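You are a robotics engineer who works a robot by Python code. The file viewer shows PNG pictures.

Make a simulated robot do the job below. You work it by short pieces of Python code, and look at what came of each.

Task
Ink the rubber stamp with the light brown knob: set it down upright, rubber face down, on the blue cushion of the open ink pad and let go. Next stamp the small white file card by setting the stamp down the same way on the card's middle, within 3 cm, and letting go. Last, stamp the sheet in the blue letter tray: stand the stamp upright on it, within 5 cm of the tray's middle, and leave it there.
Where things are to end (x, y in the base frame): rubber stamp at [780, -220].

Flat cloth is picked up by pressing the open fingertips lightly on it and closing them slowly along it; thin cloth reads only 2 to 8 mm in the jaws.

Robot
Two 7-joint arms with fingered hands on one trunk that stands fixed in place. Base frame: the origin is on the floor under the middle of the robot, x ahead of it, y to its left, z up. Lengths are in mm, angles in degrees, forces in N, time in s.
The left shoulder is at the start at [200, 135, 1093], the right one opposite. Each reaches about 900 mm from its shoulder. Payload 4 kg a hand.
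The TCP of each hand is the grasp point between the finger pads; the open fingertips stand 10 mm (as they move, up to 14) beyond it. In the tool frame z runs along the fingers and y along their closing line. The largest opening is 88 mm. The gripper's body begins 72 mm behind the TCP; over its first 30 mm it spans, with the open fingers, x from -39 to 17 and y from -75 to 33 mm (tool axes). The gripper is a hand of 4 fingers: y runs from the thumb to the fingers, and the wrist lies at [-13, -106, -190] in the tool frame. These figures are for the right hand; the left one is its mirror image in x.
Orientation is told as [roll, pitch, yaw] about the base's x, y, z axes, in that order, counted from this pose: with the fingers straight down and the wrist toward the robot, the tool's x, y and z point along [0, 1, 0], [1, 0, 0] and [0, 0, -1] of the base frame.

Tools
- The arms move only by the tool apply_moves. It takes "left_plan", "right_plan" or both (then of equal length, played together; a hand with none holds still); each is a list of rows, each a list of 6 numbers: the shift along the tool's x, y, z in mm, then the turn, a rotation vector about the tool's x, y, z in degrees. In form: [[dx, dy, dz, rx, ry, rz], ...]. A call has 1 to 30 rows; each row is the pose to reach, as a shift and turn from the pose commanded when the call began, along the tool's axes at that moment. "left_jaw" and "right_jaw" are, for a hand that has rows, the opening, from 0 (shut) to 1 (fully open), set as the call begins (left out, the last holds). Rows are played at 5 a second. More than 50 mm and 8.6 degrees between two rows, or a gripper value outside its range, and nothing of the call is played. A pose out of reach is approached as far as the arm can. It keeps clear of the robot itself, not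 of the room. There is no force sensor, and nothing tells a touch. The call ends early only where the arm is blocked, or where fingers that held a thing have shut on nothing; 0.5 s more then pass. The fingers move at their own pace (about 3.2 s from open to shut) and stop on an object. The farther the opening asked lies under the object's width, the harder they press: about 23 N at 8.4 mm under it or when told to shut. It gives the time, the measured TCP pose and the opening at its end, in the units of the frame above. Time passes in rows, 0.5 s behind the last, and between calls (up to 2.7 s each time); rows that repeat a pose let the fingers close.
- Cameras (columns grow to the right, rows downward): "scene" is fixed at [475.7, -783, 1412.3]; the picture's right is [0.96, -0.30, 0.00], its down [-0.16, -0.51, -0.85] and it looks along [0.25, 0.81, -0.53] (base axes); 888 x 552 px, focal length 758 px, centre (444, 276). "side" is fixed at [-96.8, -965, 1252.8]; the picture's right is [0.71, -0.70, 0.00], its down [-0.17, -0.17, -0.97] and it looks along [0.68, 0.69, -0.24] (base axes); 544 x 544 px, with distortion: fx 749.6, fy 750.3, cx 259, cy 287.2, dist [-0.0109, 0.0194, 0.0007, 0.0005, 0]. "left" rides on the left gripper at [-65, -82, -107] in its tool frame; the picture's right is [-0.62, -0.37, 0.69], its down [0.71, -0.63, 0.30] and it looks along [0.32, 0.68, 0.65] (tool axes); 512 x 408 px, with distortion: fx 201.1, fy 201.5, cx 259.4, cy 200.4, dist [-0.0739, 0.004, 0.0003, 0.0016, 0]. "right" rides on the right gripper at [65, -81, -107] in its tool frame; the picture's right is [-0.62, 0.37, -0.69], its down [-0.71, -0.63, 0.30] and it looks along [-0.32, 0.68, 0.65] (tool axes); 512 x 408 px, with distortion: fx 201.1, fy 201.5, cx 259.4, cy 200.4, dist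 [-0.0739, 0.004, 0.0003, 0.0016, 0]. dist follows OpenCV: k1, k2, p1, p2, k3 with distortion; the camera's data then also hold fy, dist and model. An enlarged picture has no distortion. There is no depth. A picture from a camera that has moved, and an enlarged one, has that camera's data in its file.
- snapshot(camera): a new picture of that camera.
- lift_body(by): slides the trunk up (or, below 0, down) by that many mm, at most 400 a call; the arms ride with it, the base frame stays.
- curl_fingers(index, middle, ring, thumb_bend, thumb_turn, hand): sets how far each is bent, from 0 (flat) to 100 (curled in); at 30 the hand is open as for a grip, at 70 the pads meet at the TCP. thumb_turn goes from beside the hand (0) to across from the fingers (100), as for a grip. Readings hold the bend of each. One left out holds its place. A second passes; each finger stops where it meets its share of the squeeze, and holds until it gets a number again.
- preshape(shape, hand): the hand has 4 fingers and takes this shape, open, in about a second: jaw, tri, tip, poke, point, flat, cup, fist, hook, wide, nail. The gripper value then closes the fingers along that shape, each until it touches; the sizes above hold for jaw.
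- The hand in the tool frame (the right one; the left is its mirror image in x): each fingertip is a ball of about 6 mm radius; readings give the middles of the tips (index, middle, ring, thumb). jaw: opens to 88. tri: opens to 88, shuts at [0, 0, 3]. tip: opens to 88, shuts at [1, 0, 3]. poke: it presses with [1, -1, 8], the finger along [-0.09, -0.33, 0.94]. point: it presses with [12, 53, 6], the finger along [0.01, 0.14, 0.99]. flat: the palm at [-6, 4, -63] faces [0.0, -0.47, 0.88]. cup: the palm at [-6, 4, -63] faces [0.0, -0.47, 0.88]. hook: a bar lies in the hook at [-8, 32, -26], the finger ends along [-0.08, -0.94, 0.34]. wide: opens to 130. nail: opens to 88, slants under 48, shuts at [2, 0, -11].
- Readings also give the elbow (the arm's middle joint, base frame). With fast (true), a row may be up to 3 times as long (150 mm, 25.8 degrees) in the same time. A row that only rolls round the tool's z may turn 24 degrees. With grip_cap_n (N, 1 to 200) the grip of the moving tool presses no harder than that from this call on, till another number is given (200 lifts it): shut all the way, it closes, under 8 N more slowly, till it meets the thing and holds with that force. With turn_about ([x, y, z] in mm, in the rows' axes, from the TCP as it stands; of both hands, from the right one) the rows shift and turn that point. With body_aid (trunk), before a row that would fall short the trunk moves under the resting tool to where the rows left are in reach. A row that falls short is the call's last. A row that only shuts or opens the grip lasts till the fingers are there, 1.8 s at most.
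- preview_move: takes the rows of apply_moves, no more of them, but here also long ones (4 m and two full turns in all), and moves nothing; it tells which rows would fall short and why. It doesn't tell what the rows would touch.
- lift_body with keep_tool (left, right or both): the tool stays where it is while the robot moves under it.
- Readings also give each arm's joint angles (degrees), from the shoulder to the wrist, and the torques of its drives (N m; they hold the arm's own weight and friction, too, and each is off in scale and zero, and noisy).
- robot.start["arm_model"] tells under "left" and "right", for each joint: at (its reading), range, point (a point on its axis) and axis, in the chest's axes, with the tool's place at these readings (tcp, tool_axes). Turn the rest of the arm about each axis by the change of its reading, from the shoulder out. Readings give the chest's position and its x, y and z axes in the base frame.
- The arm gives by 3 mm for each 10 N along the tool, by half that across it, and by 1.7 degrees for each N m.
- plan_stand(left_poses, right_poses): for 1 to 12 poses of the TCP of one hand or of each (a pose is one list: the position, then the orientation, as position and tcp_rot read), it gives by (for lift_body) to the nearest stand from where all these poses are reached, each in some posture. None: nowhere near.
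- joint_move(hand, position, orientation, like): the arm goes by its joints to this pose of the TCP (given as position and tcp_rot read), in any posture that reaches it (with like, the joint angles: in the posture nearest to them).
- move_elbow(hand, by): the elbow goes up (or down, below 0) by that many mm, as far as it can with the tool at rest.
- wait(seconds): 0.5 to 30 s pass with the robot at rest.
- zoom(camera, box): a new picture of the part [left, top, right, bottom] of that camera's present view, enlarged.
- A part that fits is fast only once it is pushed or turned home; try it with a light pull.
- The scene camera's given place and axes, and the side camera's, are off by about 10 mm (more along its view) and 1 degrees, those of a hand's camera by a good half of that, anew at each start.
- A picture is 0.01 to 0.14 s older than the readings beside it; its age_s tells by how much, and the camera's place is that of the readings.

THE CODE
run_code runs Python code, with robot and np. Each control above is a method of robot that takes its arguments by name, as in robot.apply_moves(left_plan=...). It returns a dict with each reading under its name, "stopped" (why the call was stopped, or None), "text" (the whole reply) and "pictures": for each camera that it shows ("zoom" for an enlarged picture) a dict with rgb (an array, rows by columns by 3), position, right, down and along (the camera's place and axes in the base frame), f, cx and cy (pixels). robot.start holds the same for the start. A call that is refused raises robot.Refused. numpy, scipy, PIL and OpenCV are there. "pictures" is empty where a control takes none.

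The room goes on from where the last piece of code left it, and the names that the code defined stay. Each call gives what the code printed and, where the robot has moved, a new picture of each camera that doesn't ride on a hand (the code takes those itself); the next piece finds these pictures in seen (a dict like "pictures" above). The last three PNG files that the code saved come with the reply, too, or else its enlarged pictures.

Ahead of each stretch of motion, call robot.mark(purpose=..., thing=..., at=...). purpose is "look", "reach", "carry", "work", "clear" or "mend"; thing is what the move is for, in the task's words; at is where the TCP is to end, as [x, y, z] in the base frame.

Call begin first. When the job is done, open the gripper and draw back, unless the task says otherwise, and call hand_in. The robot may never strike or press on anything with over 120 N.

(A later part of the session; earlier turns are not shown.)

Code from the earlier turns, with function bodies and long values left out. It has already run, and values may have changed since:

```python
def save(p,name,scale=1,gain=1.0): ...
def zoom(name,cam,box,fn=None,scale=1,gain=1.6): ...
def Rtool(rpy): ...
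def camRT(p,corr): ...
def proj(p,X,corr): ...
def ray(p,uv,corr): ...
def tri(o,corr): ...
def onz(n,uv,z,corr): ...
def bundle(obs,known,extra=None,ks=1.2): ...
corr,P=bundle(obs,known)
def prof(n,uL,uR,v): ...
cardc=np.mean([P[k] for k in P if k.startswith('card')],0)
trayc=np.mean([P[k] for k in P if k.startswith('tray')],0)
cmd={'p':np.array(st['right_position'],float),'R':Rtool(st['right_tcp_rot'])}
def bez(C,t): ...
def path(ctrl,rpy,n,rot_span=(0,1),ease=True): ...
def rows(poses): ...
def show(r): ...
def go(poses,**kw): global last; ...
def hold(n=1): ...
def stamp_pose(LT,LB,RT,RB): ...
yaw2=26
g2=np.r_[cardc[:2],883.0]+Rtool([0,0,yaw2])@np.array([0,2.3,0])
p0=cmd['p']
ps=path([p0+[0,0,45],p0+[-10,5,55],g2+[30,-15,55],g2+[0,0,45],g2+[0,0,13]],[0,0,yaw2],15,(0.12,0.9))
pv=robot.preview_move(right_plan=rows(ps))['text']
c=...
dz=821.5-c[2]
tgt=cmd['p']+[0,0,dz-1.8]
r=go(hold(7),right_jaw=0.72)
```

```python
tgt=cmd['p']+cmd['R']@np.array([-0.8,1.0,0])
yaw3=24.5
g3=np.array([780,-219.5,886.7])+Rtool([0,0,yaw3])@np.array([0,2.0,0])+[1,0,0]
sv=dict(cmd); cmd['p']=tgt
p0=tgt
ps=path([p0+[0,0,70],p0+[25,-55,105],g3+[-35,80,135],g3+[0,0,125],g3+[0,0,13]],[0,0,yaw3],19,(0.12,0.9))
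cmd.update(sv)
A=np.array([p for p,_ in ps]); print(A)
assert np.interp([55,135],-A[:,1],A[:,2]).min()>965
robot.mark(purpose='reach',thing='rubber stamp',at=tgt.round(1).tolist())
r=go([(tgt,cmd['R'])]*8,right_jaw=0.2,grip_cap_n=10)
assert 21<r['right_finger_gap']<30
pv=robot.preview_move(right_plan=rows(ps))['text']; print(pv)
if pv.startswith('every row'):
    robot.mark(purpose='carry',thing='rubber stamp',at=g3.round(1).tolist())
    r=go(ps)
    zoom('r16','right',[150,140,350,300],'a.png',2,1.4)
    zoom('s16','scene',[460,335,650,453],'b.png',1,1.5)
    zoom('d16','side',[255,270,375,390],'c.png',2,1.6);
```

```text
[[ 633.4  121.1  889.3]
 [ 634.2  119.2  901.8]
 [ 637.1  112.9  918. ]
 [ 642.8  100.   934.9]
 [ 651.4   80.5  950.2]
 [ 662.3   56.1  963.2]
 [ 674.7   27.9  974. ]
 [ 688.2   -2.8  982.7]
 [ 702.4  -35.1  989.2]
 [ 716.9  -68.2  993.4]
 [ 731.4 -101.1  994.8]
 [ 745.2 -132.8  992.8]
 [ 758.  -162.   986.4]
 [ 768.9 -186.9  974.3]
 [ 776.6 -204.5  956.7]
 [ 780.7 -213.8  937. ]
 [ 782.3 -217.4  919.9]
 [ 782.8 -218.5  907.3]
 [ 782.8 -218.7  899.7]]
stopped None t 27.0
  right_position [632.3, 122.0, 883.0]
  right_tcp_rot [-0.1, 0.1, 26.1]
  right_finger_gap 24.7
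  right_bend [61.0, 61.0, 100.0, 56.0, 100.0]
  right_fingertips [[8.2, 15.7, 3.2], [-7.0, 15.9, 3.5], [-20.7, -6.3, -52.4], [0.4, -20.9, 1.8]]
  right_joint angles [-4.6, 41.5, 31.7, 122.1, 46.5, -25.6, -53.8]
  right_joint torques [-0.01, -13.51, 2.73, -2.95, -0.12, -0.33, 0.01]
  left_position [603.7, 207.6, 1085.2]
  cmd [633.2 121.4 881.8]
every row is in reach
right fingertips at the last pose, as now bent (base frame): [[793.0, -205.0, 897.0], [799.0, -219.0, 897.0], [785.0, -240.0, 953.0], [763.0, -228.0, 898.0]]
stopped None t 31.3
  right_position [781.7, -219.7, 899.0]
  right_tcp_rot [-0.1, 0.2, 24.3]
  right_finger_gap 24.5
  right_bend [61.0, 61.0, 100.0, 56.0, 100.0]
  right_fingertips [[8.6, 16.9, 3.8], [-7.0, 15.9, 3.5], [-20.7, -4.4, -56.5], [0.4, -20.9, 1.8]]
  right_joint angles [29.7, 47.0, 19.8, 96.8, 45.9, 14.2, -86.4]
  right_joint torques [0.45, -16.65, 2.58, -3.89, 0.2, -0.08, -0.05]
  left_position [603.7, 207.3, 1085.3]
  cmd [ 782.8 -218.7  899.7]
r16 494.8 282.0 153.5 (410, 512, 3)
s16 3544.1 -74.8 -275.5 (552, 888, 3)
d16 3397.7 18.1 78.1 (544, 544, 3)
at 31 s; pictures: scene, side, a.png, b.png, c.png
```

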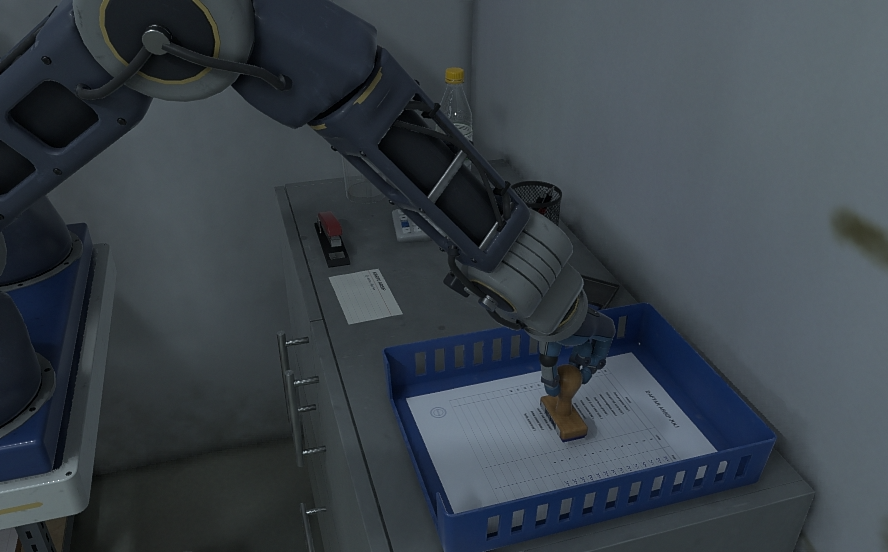

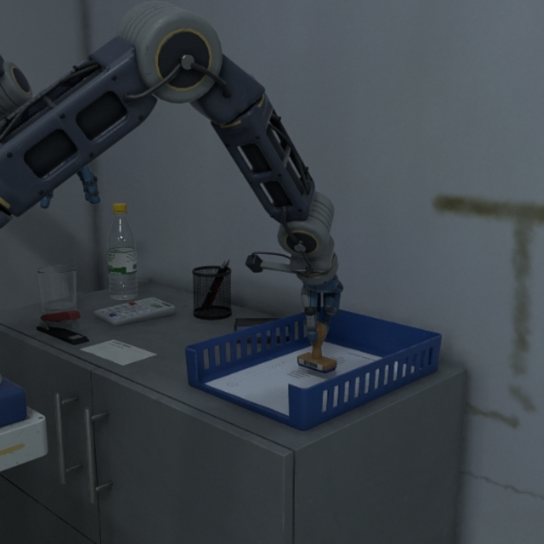

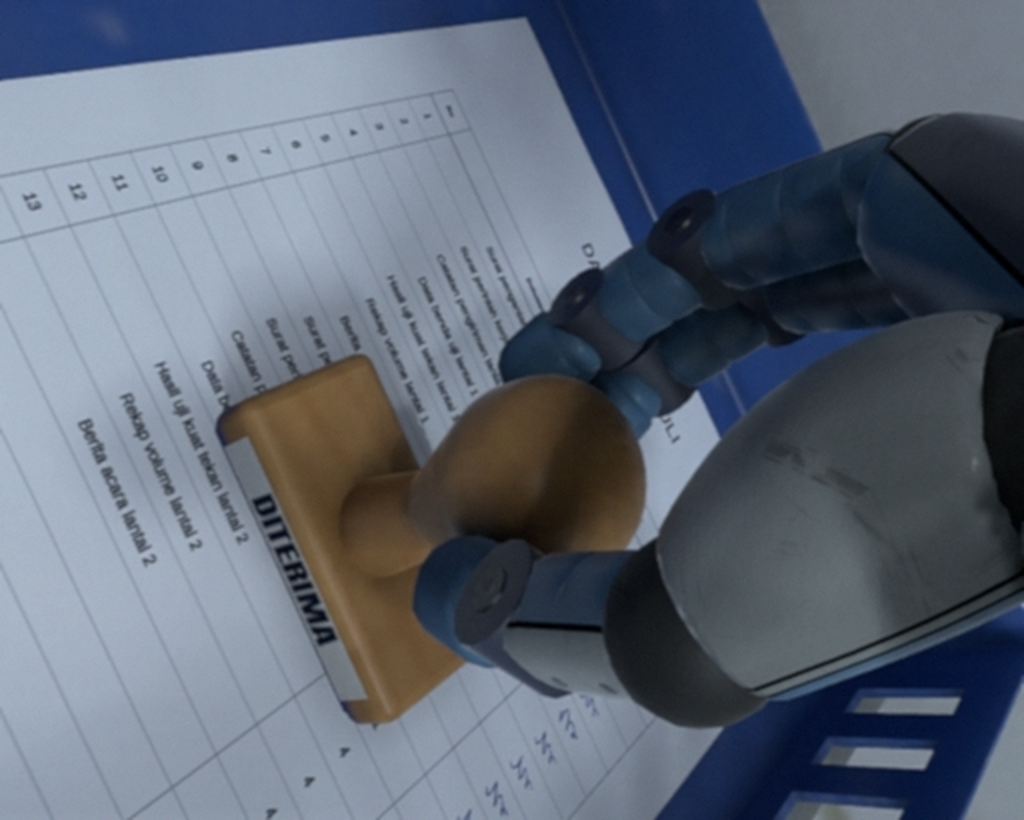

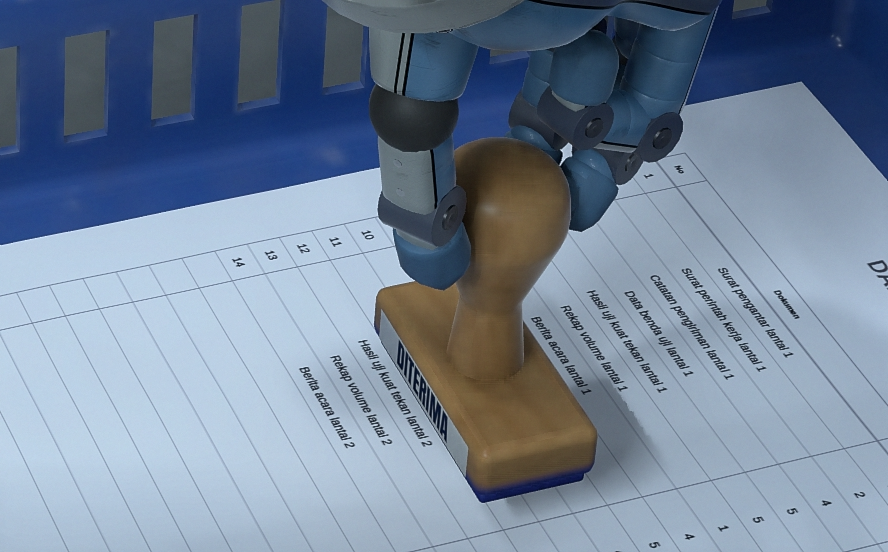

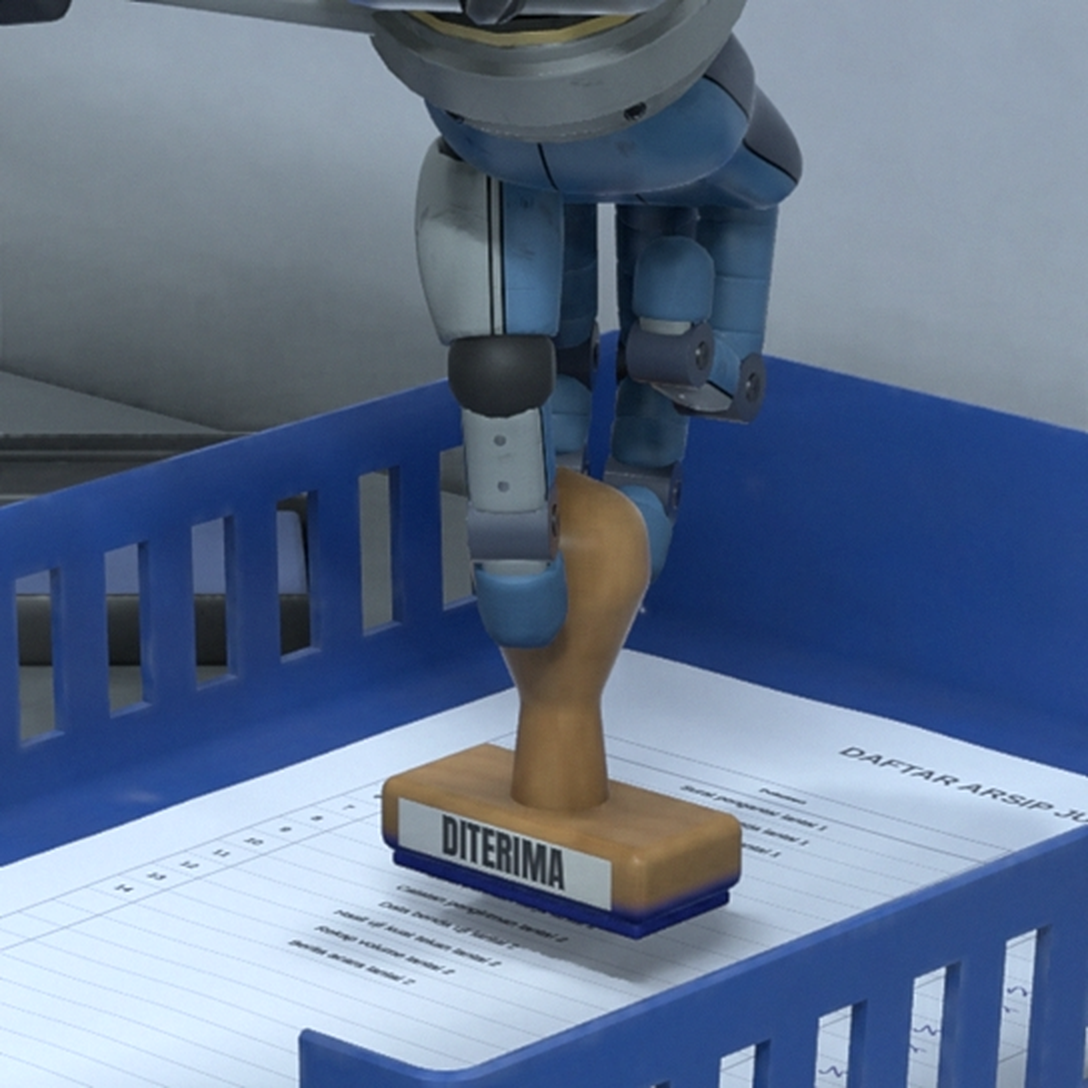

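```python
c,h=stamp_pose({'s16':(382,309),'d16':(398,798),'r16':(246,436)},{'s16':(381,338),'d16':(398,846),'r16':(224,446)},{'s16':(468,449),'d16':(612,860),'r16':(367,699)},{'s16':(466,477),'d16':(611,910),'r16':(341,701)})
print('sheet',tri({'s16':(271,254),'d16':(156,875),'r16':(32,201)},corr),tri({'s16':(350,445),'d16':(409,981),'r16':(149,561)},corr),tri({'s16':(427,443),'d16':(496,963),'r16':(241,538)},corr))
zoom('s17','scene',[300,245,460,345],'a.png',1,1.5)
zoom('l17','left',[352,175,472,271],'b.png',2,1.5);
```

```text
label [ 764.1 -194.8  854.2] [ 764.5 -194.8  845.1] [ 763.9 -244.5  854.9] [ 764.2 -244.5  846. ]
base centre [ 778.7 -219.7  840. ] heading -90.3 slope 0.9
sheet [ 760.  -138.7  826.6] [ 752.4 -208.3  826.4] [ 770.3 -212.7  826.1]
s17 4185.8 797.3 171.1 (552, 888, 3)
l17 727.7 -340.3 114.1 (410, 512, 3)
at 31 s; pictures: a.png, b.png
```

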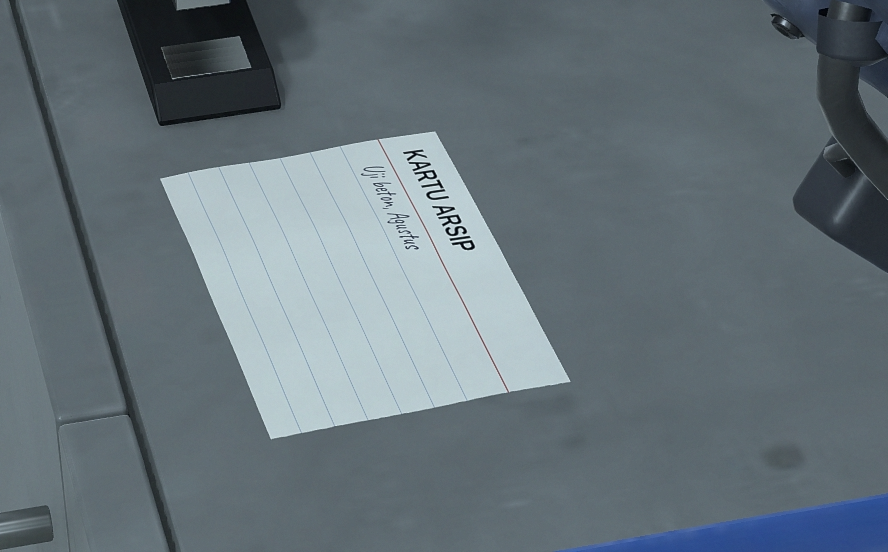

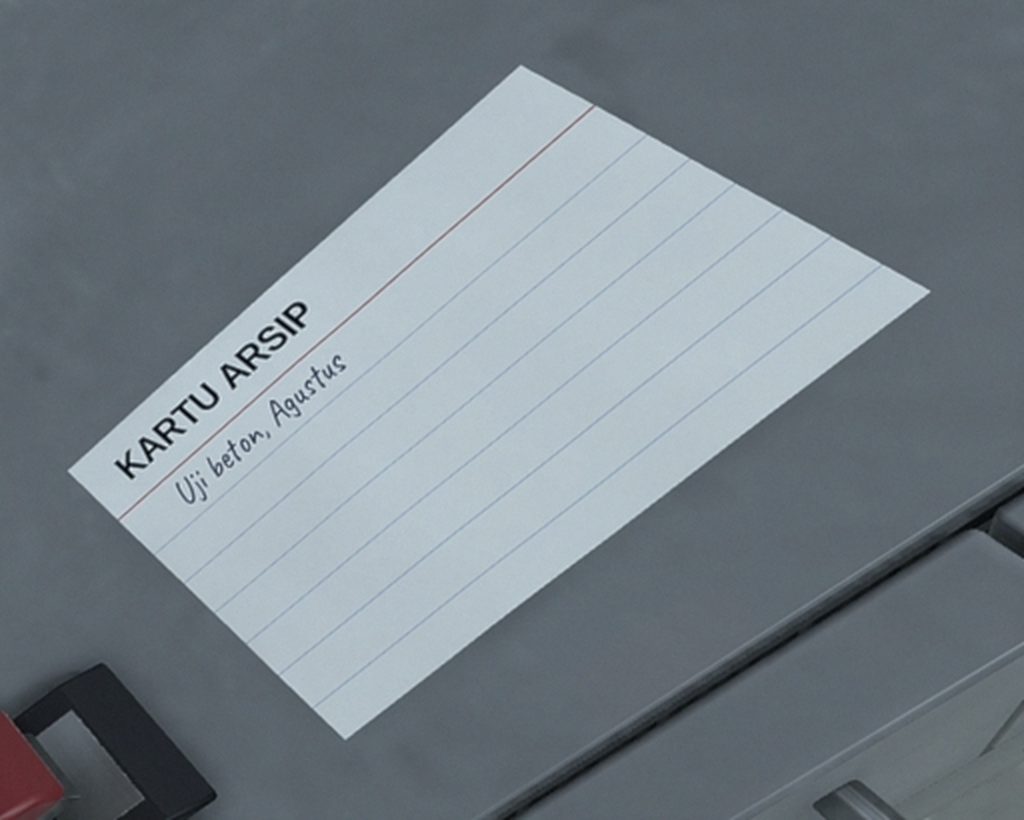

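```python
tgt=cmd['p']+[0.8,0,826.1-c[2]-1.8]
robot.mark(purpose='carry',thing='rubber stamp',at=tgt.round(1).tolist())
r=go(path([tgt],None,5))
zoom('r18','right',[150,140,350,300],'a.png',2,1.4)
zoom('s18','scene',[460,335,650,453],'b.png',1,1.5)
zoom('d18','side',[255,270,375,390],'c.png',2,1.6);
```

```text
stopped None t 32.8
  right_position [783.0, -218.9, 884.5]
  right_tcp_rot [-0.2, 0.2, 24.3]
  right_finger_gap 24.5
  right_bend [61.0, 61.0, 100.0, 56.0, 100.0]
  right_fingertips [[8.6, 16.9, 3.8], [-7.0, 15.9, 3.5], [-20.7, -4.4, -56.5], [0.4, -20.9, 1.8]]
  right_joint angles [30.6, 49.2, 21.4, 96.5, 45.9, 12.3, -87.6]
  right_joint torques [0.19, -15.29, 2.29, -3.08, 0.14, -0.03, -0.05]
  left_position [603.7, 207.3, 1085.3]
  cmd [ 783.6 -218.7  884. ]
r18 494.8 282.0 153.5 (410, 512, 3)
s18 3544.1 -74.8 -275.5 (552, 888, 3)
d18 3397.7 18.1 78.1 (544, 544, 3)
at 33 s; pictures: scene, side, a.png, b.png, c.png
```

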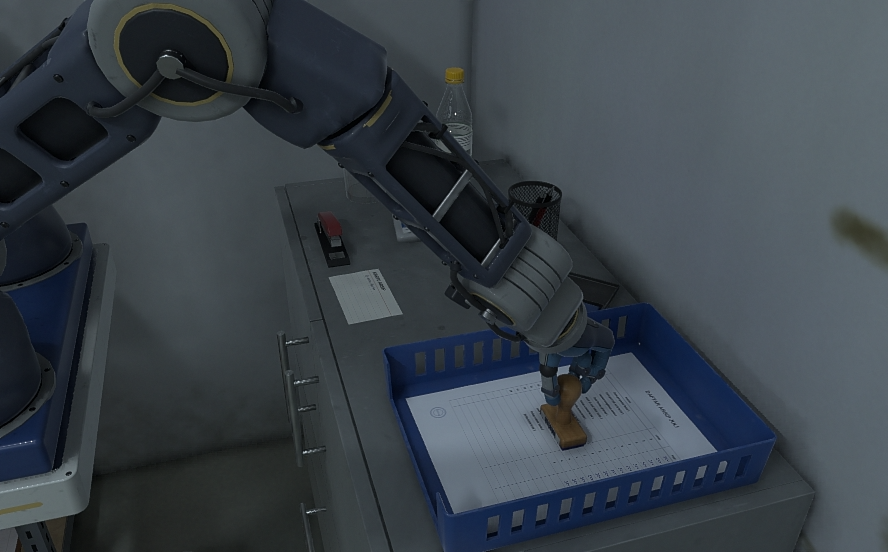

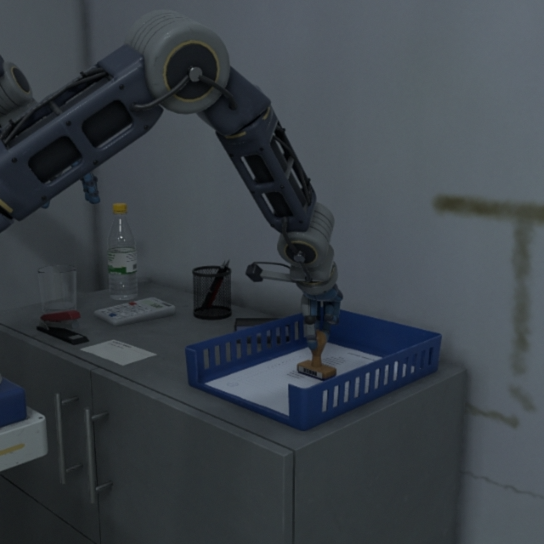

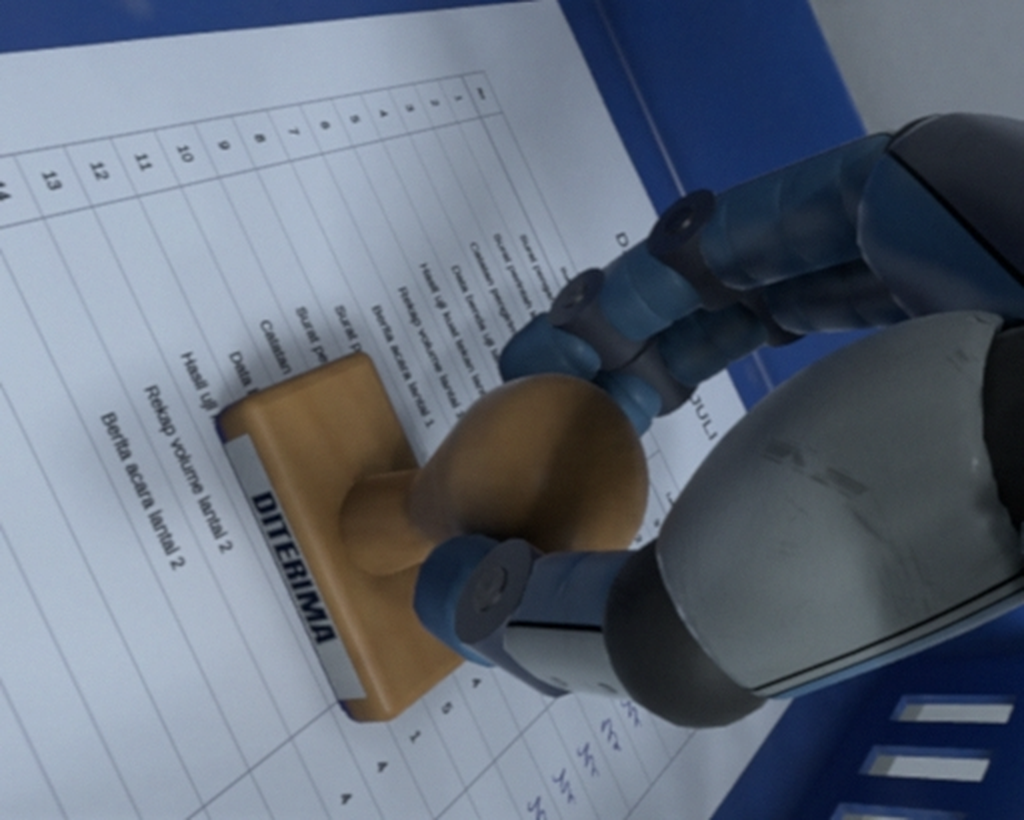

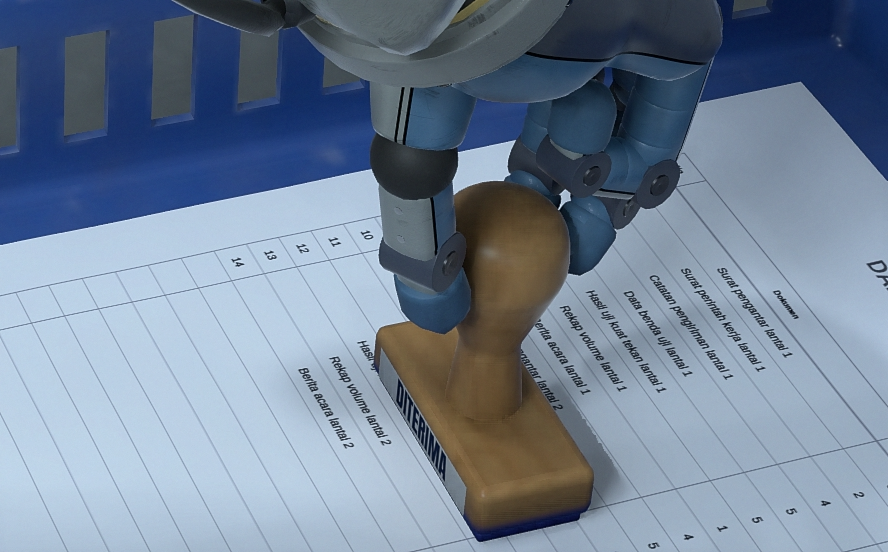

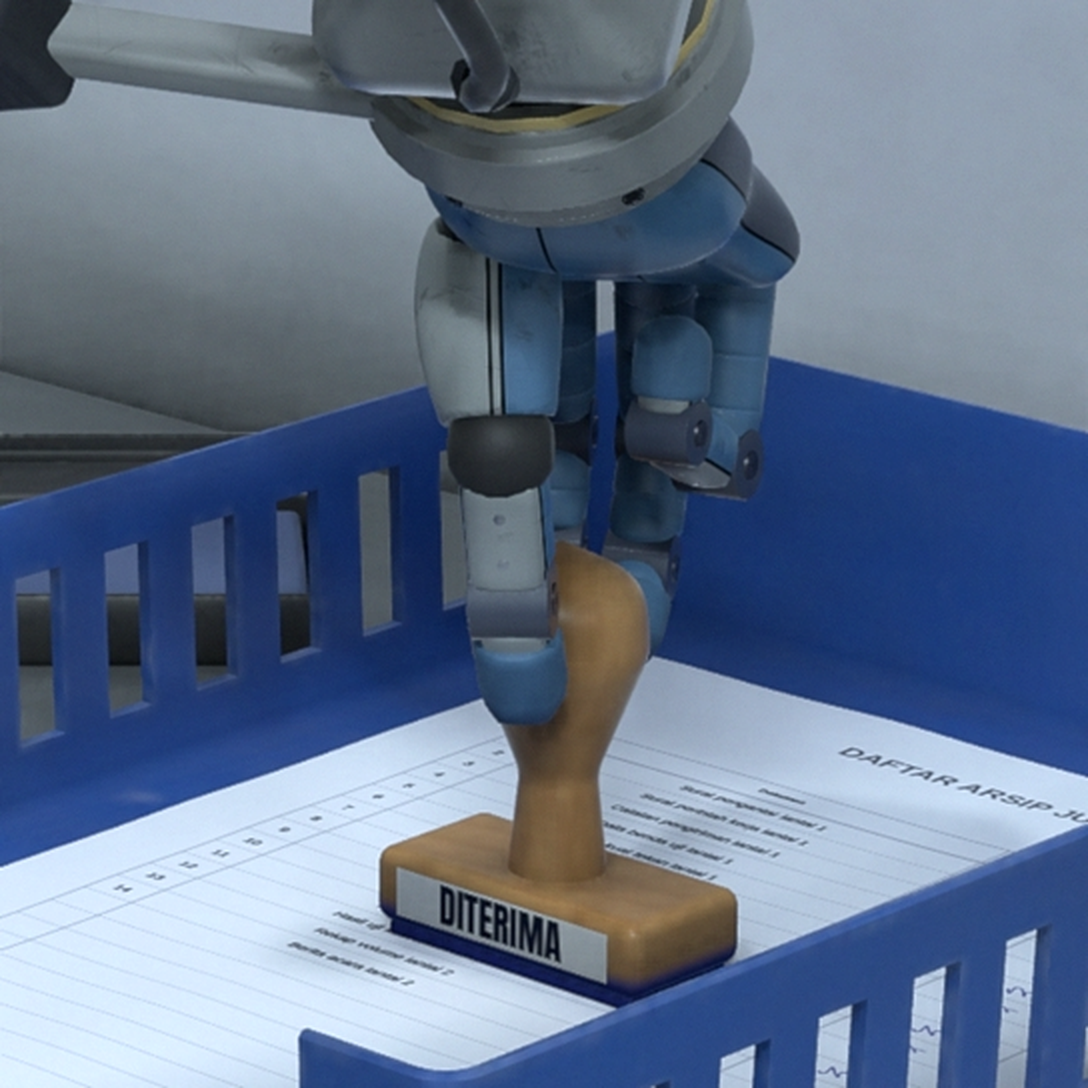

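```python
p0=cmd['p']; end=np.array([690,-235,1060.])
robot.mark(purpose='clear',thing='rubber stamp',at=end.tolist())
ps=hold(6)+path([p0+[0,0,70],p0+[0,0,130],end],None,9)
print(robot.preview_move(right_plan=rows(ps))['text'])
r=go(ps,right_jaw=1.0)
zoom('s19','scene',[460,345,650,463],'b.png',1,1.5)
zoom('d19','side',[255,280,375,400],'c.png',2,1.6);
```

```text
every row is in reach
right fingertips at the last pose, as now bent (base frame): [[700.0, -221.0, 1057.0], [706.0, -235.0, 1058.0], [694.0, -256.0, 1117.0], [669.0, -244.0, 1058.0]]
stopped None t 37.7
  right_position [688.1, -236.2, 1059.7]
  right_tcp_rot [-0.2, 0.1, 24.3]
  right_finger_gap 82.0
  right_bend [31.0, 30.0, 95.0, 34.0, 98.0]
  right_fingertips [[8.2, 47.6, 2.6], [-7.4, 49.8, 3.5], [-21.4, -5.8, -47.4], [-0.6, -51.0, 1.3]]
  right_joint angles [31.1, 19.2, 11.8, 109.8, 44.2, 31.4, -79.6]
  right_joint torques [0.09, -11.47, 0.45, -4.73, 0.18, 0.02, 0.07]
  left_position [603.8, 207.3, 1085.2]
  cmd [ 690. -235. 1060.]
s19 3544.1 -74.8 -322.2 (552, 888, 3)
d19 3397.7 18.1 32.9 (544, 544, 3)
at 38 s; pictures: scene, side, b.png, c.png
```

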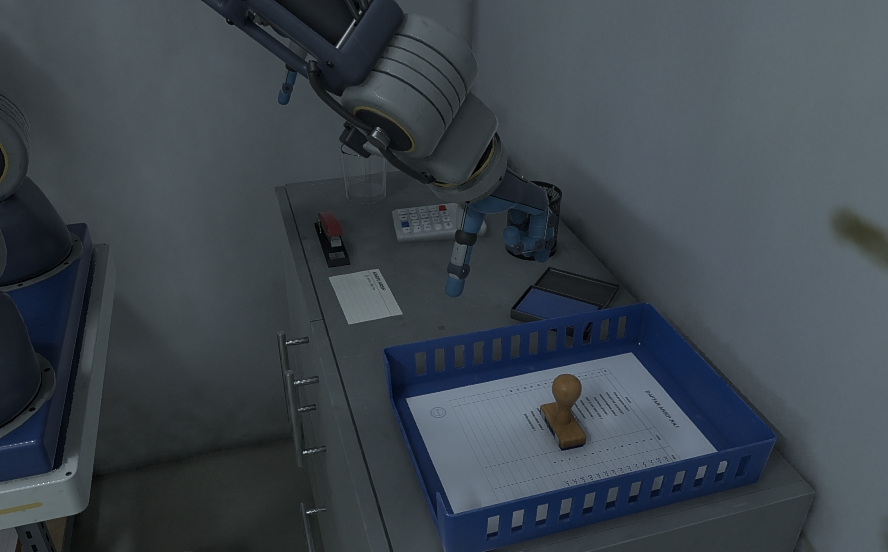

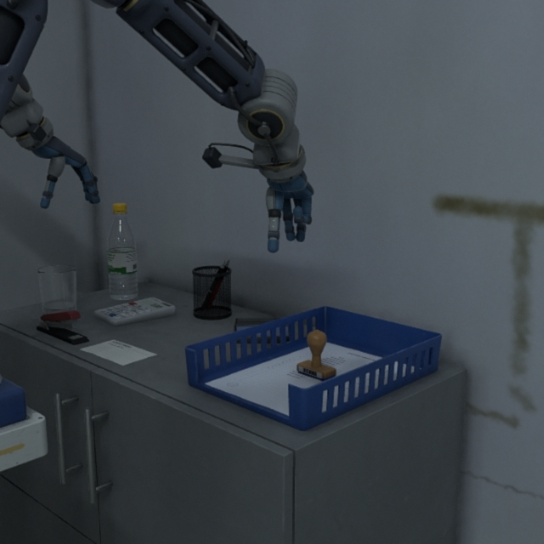

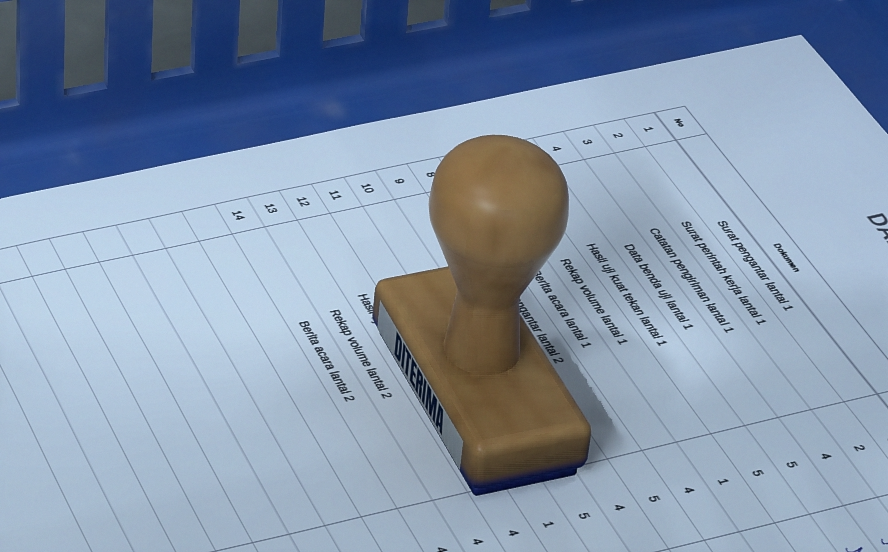

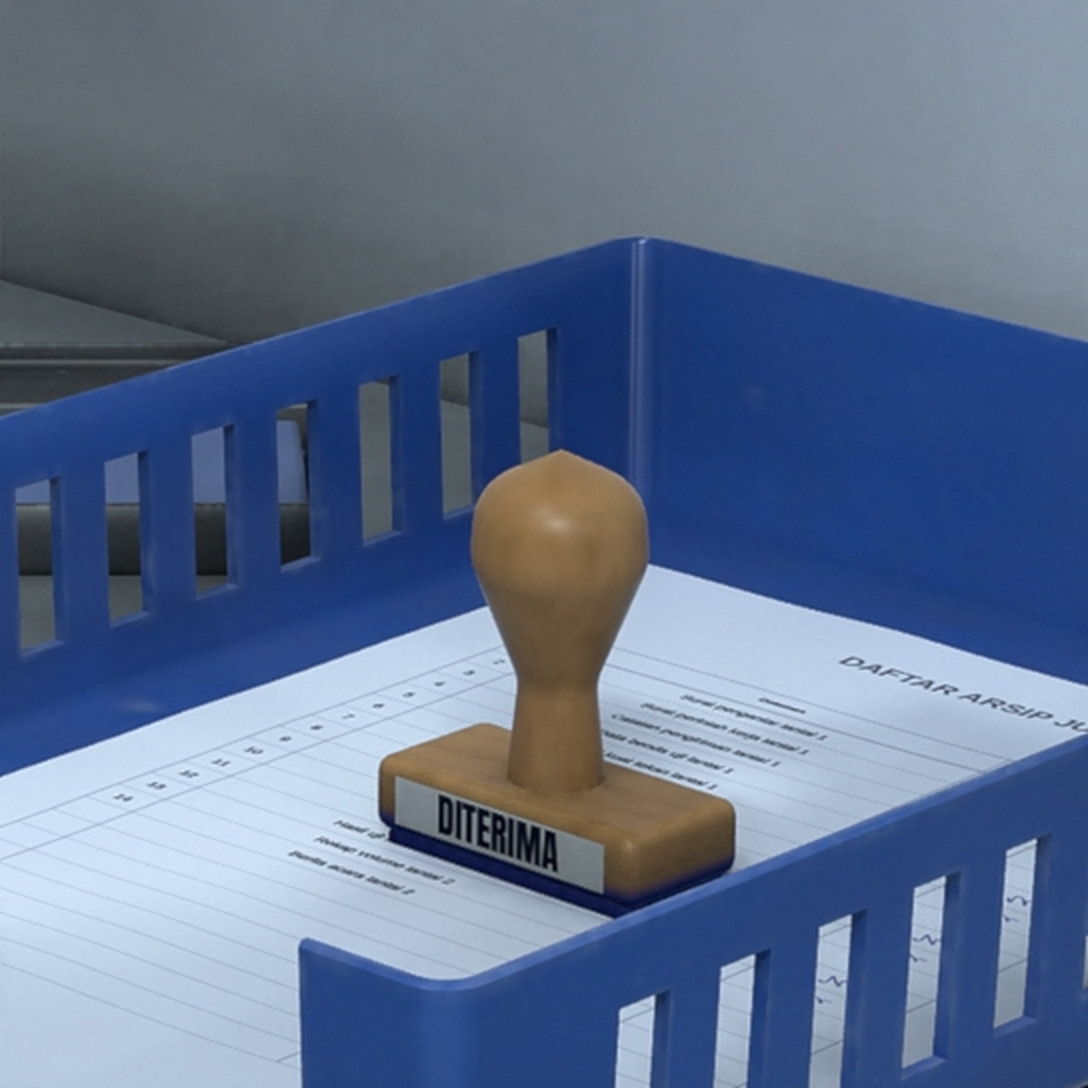

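```python
c,h=stamp_pose({'s19':(380,300),'d19':(395,776)},{'s19':(379,330),'d19':(395,823)},{'s19':(463,442),'d19':(604,844)},{'s19':(461,471),'d19':(603,894)})
print('knob',tri({'s19':(499,204),'d19':(560,540)},corr),'tray middle',trayc)
```

```text
label [ 766.3 -192.3  840.1] [ 766.5 -192.4  831.1] [ 765.2 -242.3  840.6] [ 765.8 -241.8  831. ]
base centre [ 780.4 -217.5  825.6] heading -91.0 slope 0.2
knob [ 780.7 -217.8  886.9] tray middle [ 779.6 -218.2  885.5]
at 38 s; pictures: none, as the robot has not moved
```

Request:
hand_in()

```text
Handed in.
```

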